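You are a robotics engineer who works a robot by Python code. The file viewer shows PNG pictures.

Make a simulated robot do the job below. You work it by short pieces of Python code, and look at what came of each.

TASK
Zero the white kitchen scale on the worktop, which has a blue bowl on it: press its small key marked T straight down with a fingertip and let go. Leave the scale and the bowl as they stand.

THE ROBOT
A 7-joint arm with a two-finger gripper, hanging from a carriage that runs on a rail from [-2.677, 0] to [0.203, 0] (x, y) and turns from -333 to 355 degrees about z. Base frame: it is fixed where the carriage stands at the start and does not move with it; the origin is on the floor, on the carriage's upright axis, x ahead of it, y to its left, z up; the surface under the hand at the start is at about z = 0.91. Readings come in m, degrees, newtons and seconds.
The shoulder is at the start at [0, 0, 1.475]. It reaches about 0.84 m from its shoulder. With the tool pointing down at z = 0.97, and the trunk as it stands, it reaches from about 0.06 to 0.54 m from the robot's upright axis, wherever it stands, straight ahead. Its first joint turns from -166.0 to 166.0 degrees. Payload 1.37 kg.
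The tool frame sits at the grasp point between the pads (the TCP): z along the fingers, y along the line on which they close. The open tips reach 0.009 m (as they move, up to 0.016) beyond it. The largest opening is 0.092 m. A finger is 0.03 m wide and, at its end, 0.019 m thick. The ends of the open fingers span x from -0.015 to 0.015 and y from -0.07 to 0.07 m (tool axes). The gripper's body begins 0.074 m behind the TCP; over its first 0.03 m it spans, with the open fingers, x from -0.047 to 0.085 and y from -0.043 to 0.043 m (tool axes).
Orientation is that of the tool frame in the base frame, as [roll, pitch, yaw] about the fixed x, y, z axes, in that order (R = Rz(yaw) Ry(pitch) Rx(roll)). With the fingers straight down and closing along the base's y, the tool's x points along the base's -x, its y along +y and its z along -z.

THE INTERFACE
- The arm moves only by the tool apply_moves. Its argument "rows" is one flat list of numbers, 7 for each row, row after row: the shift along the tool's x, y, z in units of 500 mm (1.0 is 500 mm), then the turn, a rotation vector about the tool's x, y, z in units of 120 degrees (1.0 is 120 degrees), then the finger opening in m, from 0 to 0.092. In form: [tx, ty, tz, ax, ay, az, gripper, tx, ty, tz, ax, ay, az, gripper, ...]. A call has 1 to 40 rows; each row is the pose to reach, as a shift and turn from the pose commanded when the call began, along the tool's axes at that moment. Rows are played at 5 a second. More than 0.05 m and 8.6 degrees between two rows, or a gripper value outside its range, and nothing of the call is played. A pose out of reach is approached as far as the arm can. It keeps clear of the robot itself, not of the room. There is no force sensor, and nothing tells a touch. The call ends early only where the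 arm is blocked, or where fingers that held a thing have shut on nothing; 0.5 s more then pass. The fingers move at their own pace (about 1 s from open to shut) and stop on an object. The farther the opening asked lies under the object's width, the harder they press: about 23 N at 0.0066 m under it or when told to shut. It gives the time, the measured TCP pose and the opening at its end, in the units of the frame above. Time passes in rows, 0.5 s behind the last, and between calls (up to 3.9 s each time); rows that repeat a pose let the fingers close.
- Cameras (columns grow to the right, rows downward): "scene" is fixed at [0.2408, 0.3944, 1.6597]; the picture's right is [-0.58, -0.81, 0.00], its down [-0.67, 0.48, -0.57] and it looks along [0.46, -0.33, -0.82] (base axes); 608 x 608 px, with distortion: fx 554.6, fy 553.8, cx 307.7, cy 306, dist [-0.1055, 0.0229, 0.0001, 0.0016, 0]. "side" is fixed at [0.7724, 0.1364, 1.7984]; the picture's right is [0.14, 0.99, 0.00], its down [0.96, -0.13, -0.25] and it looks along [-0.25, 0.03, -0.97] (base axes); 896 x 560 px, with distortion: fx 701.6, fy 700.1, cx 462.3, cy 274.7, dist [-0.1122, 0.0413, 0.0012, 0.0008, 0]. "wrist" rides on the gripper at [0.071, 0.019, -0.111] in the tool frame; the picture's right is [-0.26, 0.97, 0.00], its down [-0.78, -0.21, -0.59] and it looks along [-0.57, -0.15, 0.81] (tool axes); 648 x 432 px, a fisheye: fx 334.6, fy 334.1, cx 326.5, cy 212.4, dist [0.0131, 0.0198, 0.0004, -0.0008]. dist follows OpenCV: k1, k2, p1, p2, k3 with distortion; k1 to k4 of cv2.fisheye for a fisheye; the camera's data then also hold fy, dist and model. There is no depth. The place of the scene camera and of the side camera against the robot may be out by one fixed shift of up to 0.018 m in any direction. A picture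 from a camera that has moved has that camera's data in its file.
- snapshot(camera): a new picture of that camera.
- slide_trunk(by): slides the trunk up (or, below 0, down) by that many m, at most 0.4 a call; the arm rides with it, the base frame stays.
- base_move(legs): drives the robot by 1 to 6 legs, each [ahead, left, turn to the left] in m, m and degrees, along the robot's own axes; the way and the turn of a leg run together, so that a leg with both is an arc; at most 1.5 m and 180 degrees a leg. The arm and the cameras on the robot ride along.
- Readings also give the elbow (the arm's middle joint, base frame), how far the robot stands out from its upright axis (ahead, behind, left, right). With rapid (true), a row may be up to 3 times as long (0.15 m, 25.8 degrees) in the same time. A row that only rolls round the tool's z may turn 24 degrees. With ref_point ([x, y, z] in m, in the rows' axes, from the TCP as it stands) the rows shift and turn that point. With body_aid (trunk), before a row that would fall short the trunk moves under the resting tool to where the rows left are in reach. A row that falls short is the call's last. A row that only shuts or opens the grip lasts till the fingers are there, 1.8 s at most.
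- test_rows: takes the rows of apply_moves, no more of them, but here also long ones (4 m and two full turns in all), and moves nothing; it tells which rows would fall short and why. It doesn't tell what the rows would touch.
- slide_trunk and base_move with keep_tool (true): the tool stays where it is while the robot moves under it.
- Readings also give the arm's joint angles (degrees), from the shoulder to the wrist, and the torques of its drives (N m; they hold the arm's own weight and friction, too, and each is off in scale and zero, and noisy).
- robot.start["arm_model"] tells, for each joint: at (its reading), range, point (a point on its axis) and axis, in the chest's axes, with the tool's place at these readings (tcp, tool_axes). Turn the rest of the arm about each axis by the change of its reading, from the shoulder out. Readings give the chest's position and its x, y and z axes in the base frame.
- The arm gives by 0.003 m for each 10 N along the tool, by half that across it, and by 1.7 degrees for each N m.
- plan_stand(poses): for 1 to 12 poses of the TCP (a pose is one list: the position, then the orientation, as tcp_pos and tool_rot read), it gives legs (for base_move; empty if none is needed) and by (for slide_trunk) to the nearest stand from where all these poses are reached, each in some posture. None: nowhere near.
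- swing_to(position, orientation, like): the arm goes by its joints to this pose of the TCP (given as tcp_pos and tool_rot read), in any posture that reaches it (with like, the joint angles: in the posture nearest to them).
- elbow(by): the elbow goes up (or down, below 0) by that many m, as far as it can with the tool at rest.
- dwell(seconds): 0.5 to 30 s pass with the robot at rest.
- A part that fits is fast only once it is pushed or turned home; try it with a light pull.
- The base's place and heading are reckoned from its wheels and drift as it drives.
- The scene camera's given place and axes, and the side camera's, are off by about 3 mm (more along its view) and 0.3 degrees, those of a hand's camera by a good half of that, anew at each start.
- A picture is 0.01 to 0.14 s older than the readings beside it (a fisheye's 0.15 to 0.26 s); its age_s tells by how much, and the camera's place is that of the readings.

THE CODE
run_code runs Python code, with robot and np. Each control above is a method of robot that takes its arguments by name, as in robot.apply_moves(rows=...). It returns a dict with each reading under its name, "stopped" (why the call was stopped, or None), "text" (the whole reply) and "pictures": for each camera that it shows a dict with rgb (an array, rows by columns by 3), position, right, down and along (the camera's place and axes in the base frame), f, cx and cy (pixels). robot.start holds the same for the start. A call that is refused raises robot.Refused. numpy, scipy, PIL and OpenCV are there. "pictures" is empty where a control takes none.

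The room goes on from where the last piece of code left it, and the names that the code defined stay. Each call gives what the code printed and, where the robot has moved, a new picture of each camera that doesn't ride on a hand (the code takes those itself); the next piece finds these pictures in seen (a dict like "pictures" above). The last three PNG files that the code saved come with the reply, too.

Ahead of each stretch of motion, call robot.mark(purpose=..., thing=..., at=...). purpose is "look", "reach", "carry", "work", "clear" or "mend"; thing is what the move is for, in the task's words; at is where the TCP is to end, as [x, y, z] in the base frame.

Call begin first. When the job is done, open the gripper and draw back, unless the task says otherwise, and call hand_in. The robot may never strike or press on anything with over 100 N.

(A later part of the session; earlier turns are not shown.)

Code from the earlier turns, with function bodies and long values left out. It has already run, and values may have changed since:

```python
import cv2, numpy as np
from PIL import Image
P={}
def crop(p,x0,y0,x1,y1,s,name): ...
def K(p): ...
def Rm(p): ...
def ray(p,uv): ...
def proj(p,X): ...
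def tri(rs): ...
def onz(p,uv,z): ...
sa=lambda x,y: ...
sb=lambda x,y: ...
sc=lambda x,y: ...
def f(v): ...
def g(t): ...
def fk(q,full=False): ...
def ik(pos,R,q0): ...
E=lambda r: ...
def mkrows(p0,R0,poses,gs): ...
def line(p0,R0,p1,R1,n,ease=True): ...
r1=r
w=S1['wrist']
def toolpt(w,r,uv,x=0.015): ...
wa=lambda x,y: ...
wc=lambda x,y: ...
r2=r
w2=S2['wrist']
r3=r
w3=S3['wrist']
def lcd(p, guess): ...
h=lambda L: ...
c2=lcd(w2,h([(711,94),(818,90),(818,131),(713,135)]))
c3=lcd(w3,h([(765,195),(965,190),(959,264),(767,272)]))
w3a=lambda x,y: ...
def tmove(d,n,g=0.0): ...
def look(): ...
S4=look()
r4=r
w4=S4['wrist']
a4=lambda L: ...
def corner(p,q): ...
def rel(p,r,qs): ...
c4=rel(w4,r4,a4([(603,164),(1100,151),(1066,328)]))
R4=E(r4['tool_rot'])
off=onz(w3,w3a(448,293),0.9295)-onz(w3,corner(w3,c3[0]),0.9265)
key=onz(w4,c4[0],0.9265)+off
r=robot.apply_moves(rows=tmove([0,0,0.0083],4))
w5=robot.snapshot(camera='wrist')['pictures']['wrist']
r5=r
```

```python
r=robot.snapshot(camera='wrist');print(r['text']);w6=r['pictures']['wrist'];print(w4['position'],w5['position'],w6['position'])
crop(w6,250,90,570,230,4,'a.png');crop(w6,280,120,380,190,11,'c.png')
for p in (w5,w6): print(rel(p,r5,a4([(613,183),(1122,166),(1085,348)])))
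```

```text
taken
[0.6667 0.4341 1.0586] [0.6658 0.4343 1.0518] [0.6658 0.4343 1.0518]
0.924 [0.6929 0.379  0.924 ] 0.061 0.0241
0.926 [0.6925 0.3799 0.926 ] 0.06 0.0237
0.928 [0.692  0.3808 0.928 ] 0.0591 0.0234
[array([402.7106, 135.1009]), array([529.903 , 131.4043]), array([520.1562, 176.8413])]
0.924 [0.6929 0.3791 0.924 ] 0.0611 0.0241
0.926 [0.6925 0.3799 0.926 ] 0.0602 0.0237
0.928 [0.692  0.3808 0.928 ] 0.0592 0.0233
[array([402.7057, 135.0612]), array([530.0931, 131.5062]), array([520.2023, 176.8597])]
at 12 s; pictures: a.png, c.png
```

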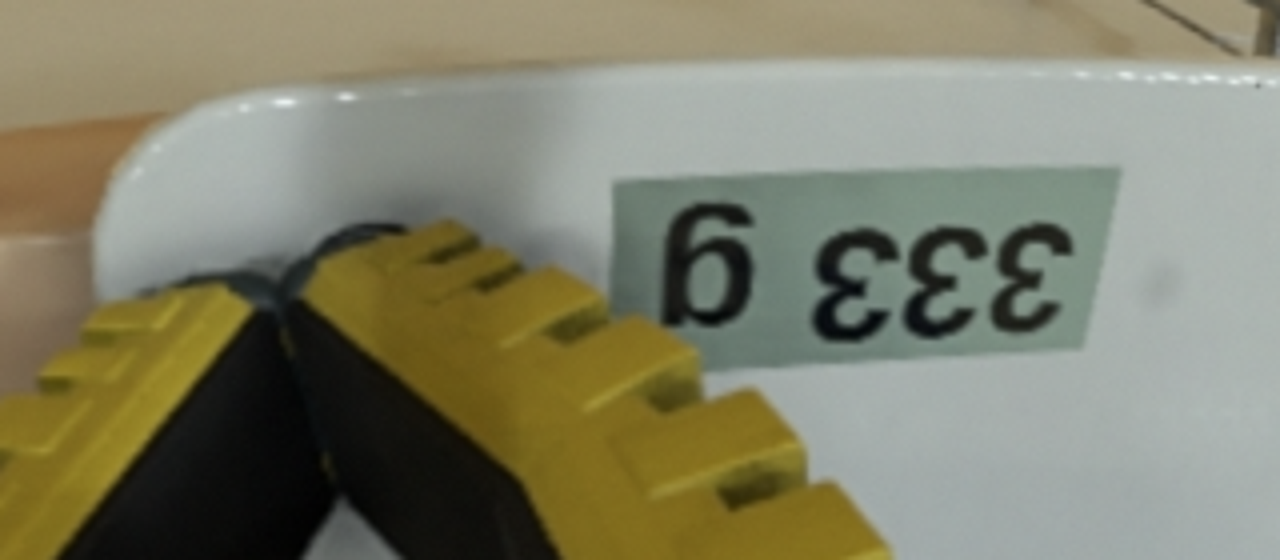

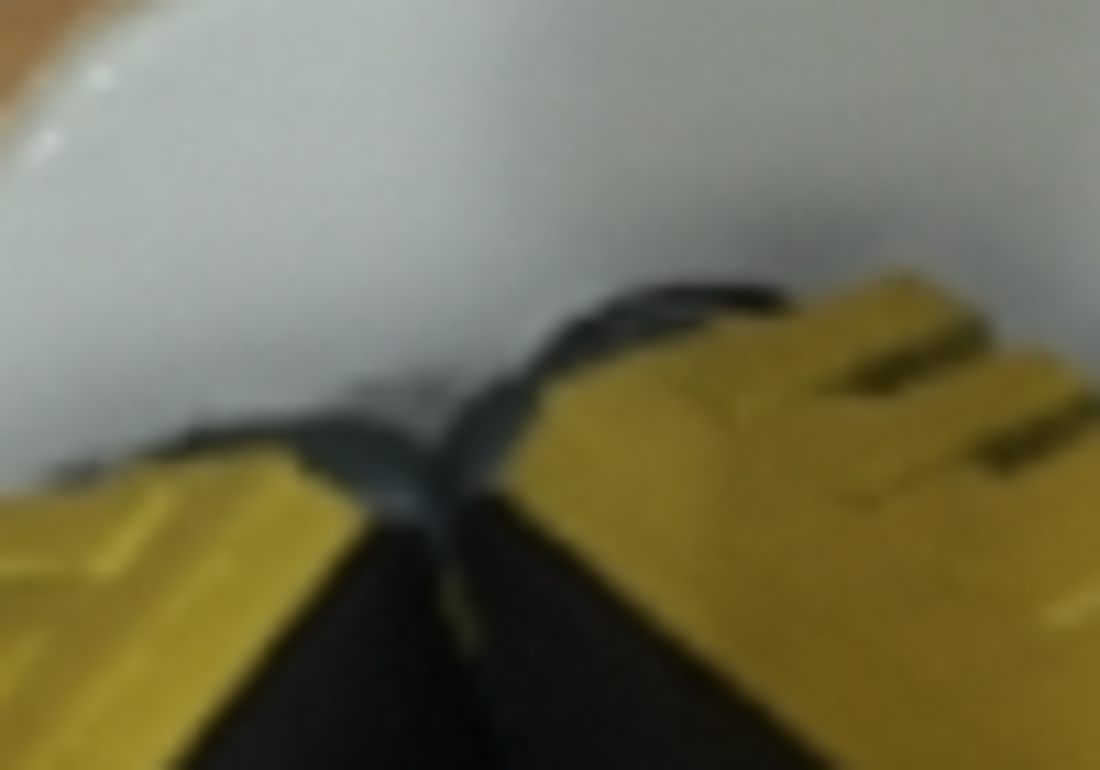

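```python
for q in [(420+350/8,105+158/8),(420+450/8,105+157/8),(420+290/8,105+185/8),(420+635/8,105+203/8),(140+430/8,170+162/8),(140+470/8,170+172/8),(140+188/8,170+320/8)]:
    q=(q[0]-.5,q[1]-.5)
    print([(toolpt(P['wrist'],robot.start,q,x)*1000).round(1) for x in (0.015,0.013,0.012)])
for q in [(230,302),(550,228),(735,198),(35,372)]:
    print([(toolpt(w,r1,wa(*q),x)*1000).round(1) for x in (0.015,0.013,0.012)])
d=np.abs(w6['rgb'].astype(float)/w6['rgb'].mean()-w4['rgb'].astype(float)/w4['rgb'].mean())
Image.fromarray(np.clip(d*400,0,255).astype(np.uint8)).resize((1296,864)).save('a.png')
```

```text
[array([15. , 58.8,  5.5]), array([13. , 60.3,  9.7]), array([12. , 61. , 11.9])]
[array([15. , 63.4,  3.5]), array([13. , 65. ,  7.6]), array([12. , 65.8,  9.7])]
[array([15. , 55.1,  3.8]), array([13. , 56.4,  8. ]), array([12. , 57. , 10.1])]
[array([15. , 69.4, -5. ]), array([13. , 71.2, -1.1]), array([12. , 72.1,  0.8])]
[array([ 15. , -56.4,   5. ]), array([ 13. , -59.1,   9.2]), array([ 12. , -60.5,  11.3])]
[array([ 15. , -52.8,   2.4]), array([ 13. , -55.4,   6.6]), array([ 12. , -56.7,   8.6])]
[array([ 15. , -68.4,  -5.4]), array([ 13. , -71.5,  -1.5]), array([ 12. , -73.1,   0.4])]
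[array([15. , -8.2,  7.9]), array([13. , -9.1, 12.2]), array([12. , -9.6, 14.4])]
[array([15. ,  8.3,  7.3]), array([13. ,  7.9, 11.6]), array([12. ,  7.7, 13.8])]
[array([15. , 17.4,  5.7]), array([13. , 17.4, 10. ]), array([12. , 17.3, 12.1])]
[array([ 15. , -18.3,   5.7]), array([ 13. , -19.6,   9.9]), array([ 12. , -20.3,  12.1])]
at 12 s; pictures: a.png
```

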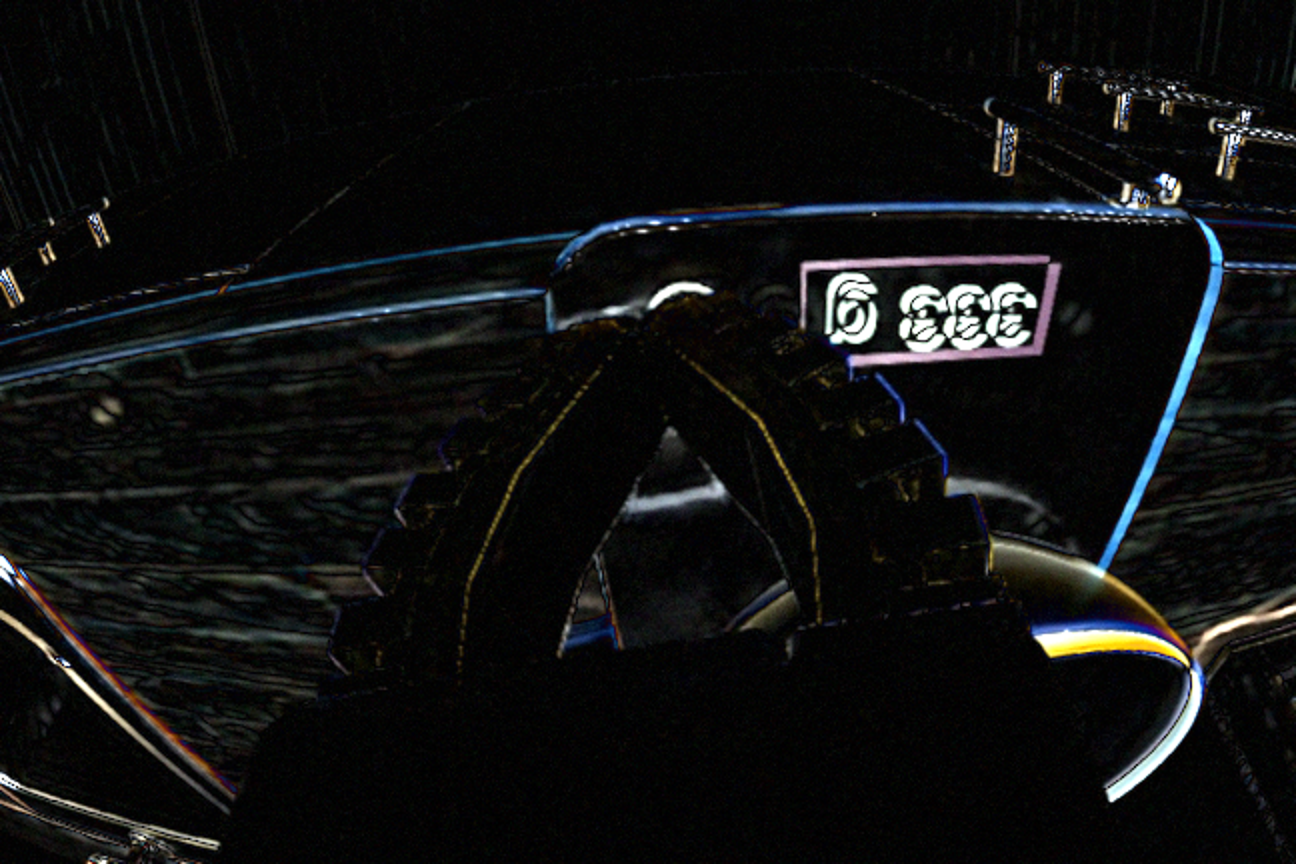

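```python
robot.mark(purpose="clear",thing="the scale's key marked T",at=[0.6604,0.3618,0.9726])
r=robot.apply_moves(rows=tmove([0,0,-0.035],5));print(r['text'],r['stopped'])
S7=look();r7=r
```

```text
time: 13.0
tcp_pos: [0.66, 0.3626, 0.9723]
tool_rot: [179.9, -0.1, 100.0]
finger_gap: 0.0001
joint angles: [-44.2, 55.9, 24.6, 16.4, 0.0, -96.7, 124.1]
joint torques: [-1.32, 21.95, 14.43, 6.26, -1.0, 0.04, 0.14]
elbow: [0.4052, 0.2009, 1.193]
joints allow a turn about the tool's z of: [40.0, -290.0]
trunk travel left (down, up): [-0.314, 0.346]
robot x, y, heading: [0.2032, -0.0004, -0.4]
stands out: [0.507, 0.094, 0.463, 0.094]
chest position: [0.1996, 0.0002, 1.2726]
chest axes: [[1.0, -0.0014, 0.0], [0.0014, 1.0, 0.0], [0.0, 0.0, 1.0]] None
at 13 s; pictures: scene, side, a.png, b.png
```

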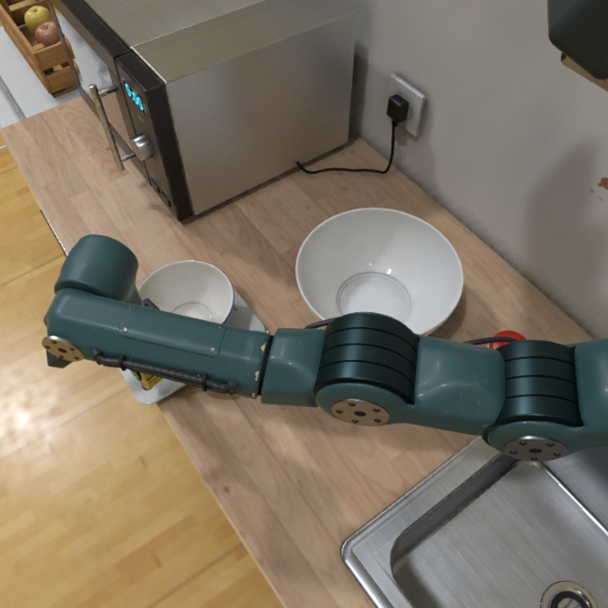

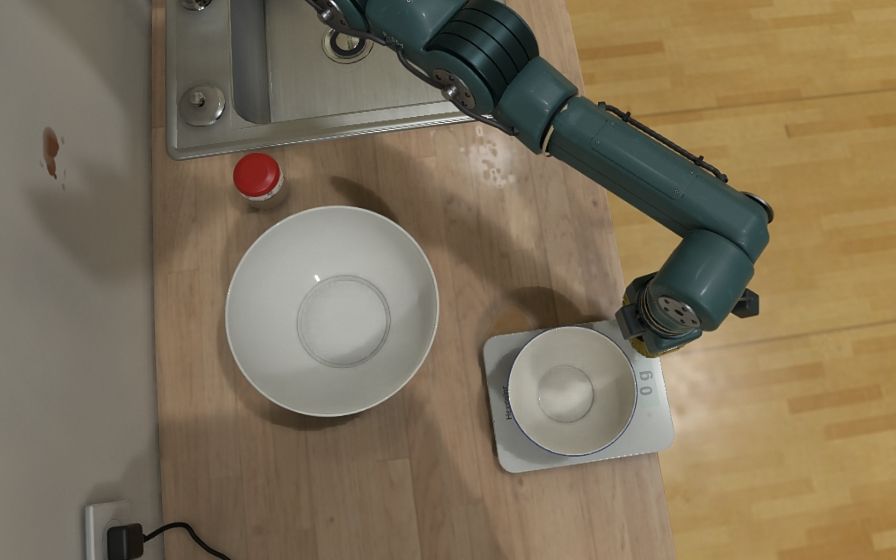

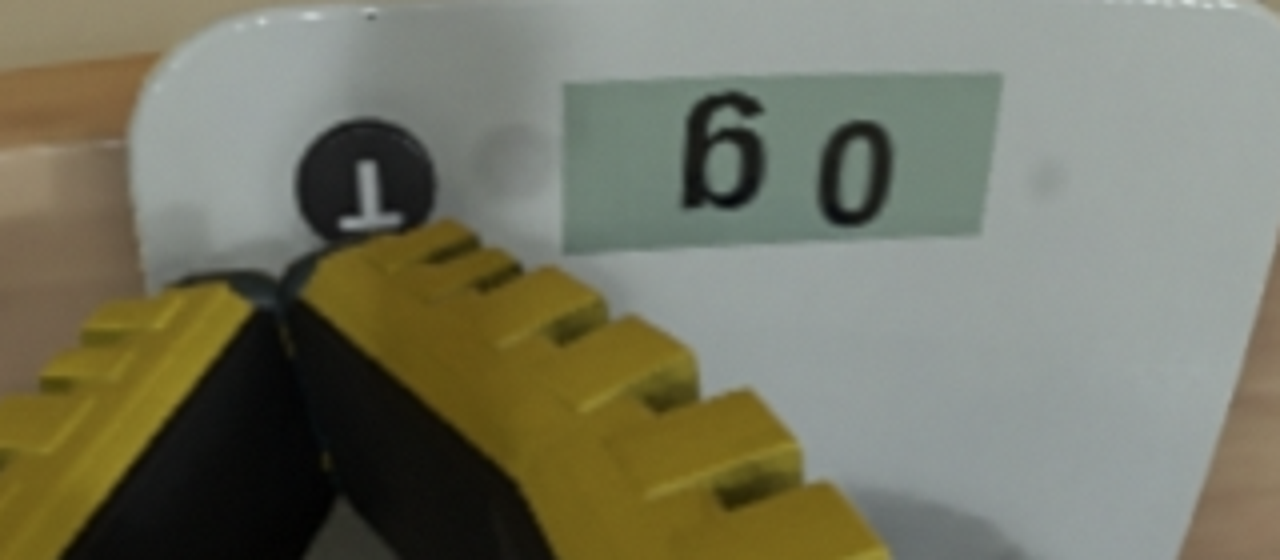

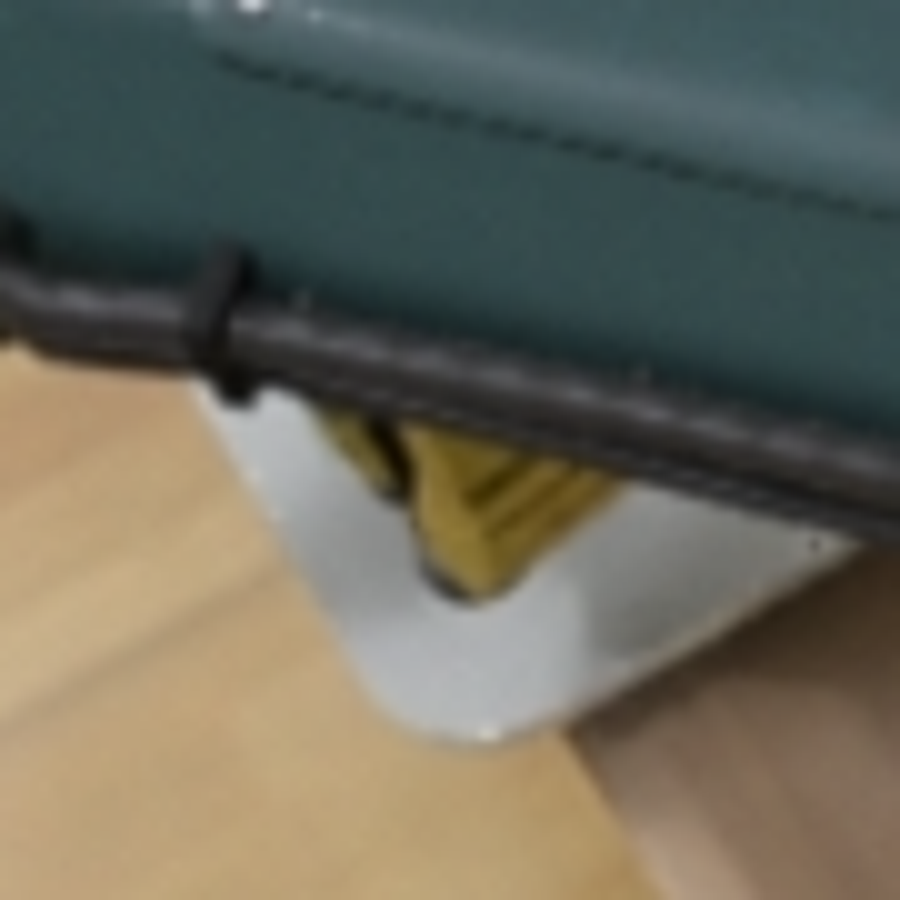

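```python
p0=np.array(r7['tcp_pos']);R0=E(r7['tool_rot'])
D=[(0,0,.008),(-.002,0,.028),(-.01,0,.052),(-.025,0,.072),(-.045,0,.086),(-.062,0,.094),(-.07,0,.096)]
G=[0,0,0,.03,.06,.092,.092]
rows=mkrows(p0,R0,[(p0+d,R0) for d in D],G)
t=robot.test_rows(rows=rows)['text'];print(t)
if t.startswith('every row'):
    robot.mark(purpose="clear",thing="the white kitchen scale",at=[float(x) for x in p0+D[-1]])
    r=robot.apply_moves(rows=rows);print(r['text'],r['stopped'])
    S8={c:robot.snapshot(camera=c)['pictures'][c] for c in('wrist','side')}
    crop(S8['wrist'],0,0,648,432,2,'a.png')
    Image.fromarray(np.hstack([P['side']['rgb'][300:490,470:690],S8['side']['rgb'][300:490,470:690]])).resize((1320,570),Image.BICUBIC).save('b.png')
```

```text
every row is in reach
time: 15.1
tcp_pos: [0.5906, 0.3612, 1.0674]
tool_rot: [180.0, -0.1, 100.1]
finger_gap: 0.092
joint angles: [-49.4, 38.8, 53.6, 24.0, 0.0, -116.2, 129.2]
joint torques: [-0.72, 19.52, 13.59, 6.28, -0.87, 0.09, 0.09]
elbow: [0.365, 0.1893, 1.1921]
joints allow a turn about the tool's z of: [40.0, -300.0]
trunk travel left (down, up): [-0.314, 0.346]
robot x, y, heading: [0.2032, -0.0004, -0.4]
stands out: [0.463, 0.094, 0.463, 0.094]
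chest position: [0.1996, 0.0002, 1.2726]
chest axes: [[1.0, -0.0014, 0.0], [0.0014, 1.0, 0.0], [0.0, 0.0, 1.0]] None
at 15 s; pictures: scene, side, a.png, b.png
```

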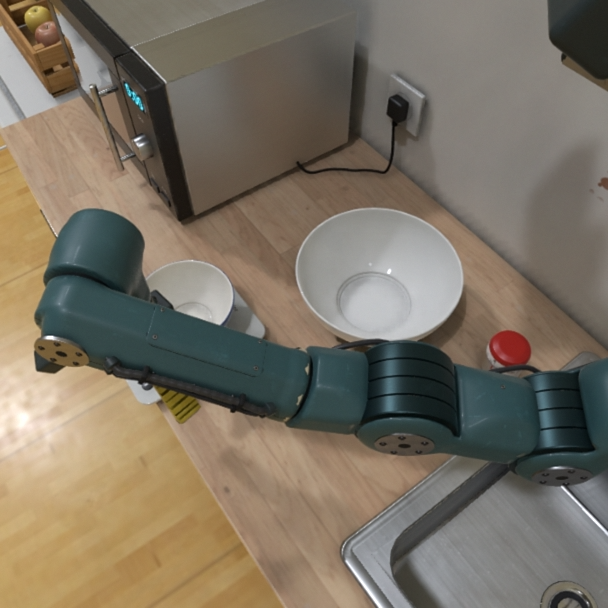

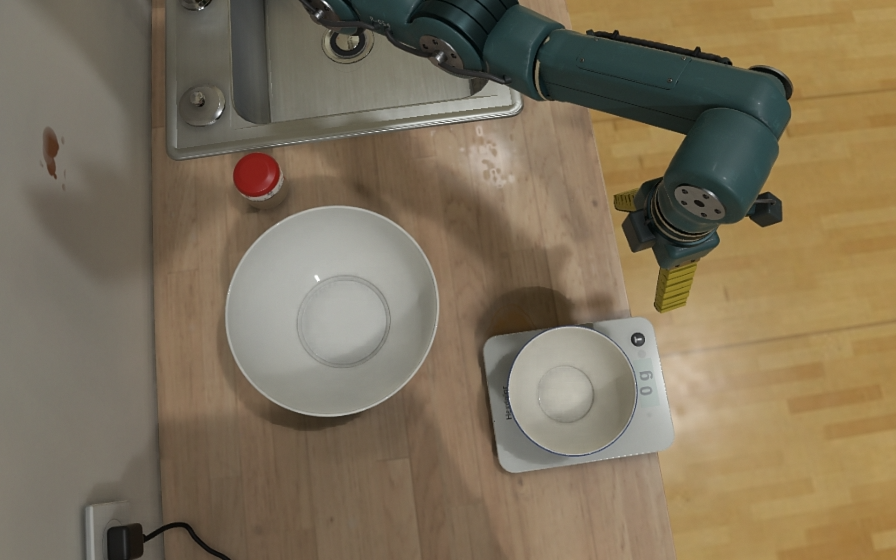

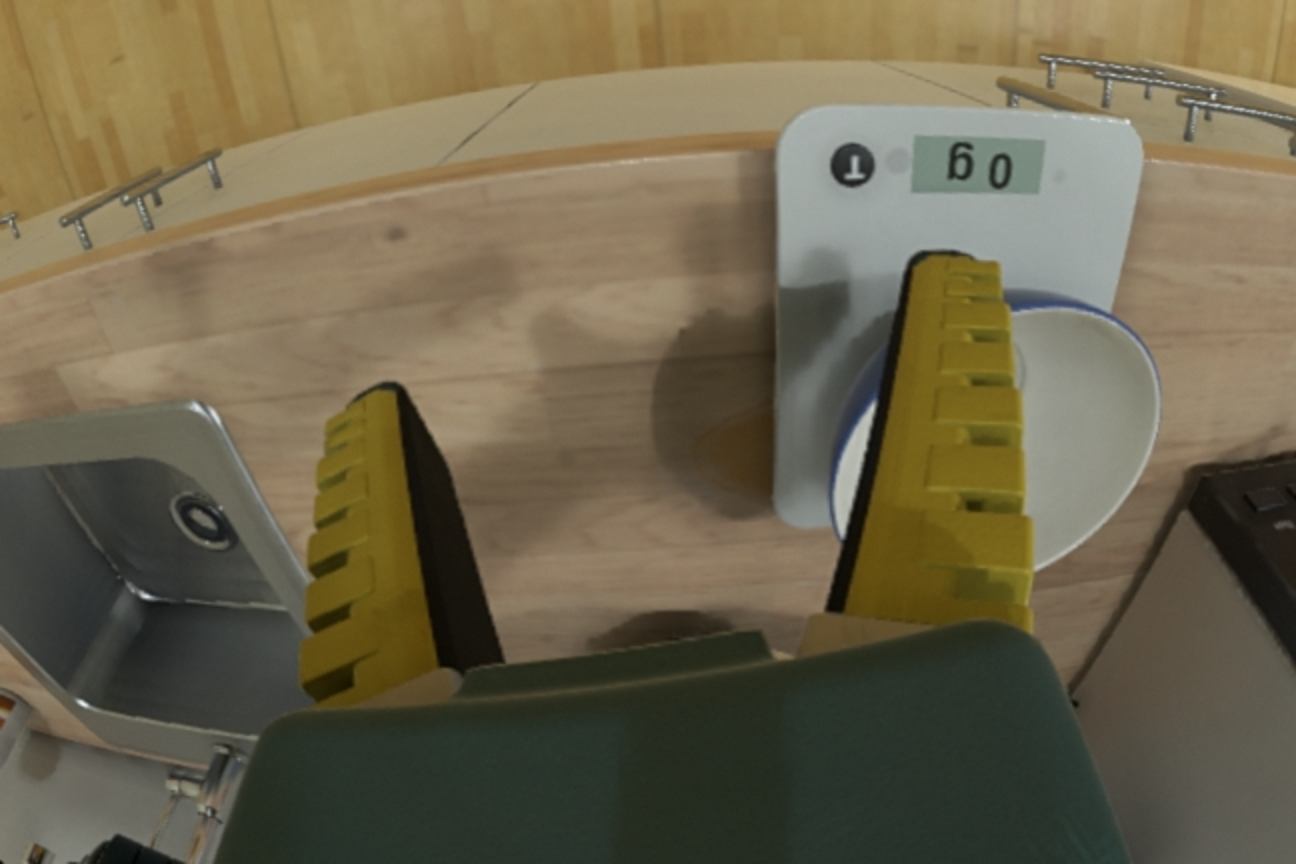

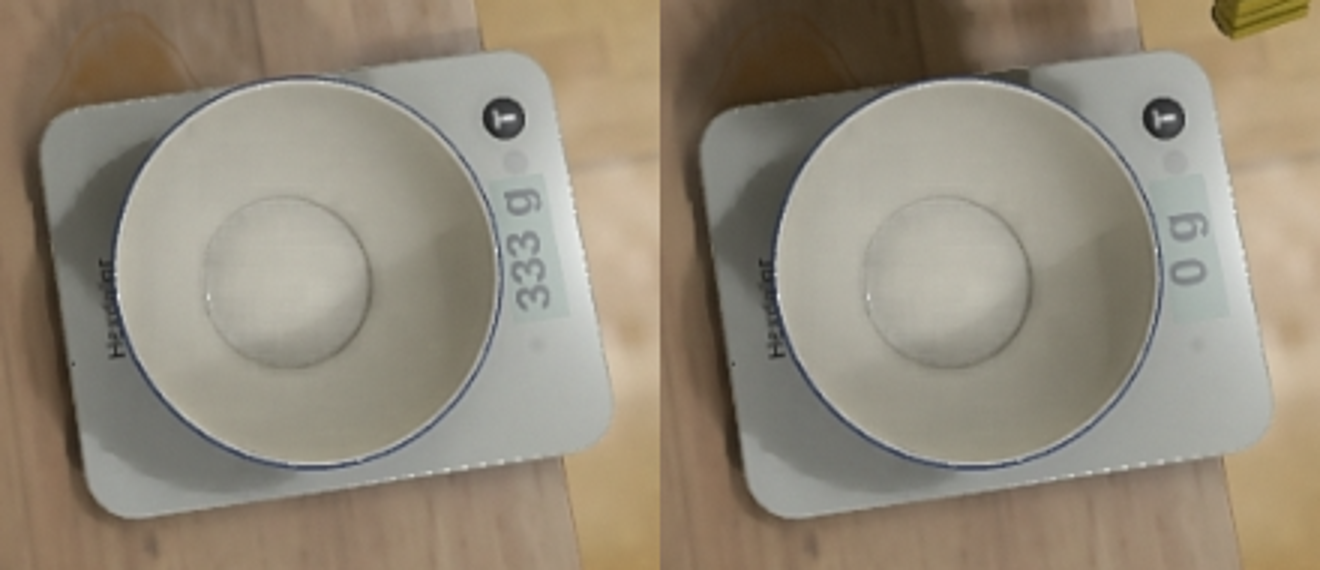

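Request:
hand_in()

```text
Handed in.
```

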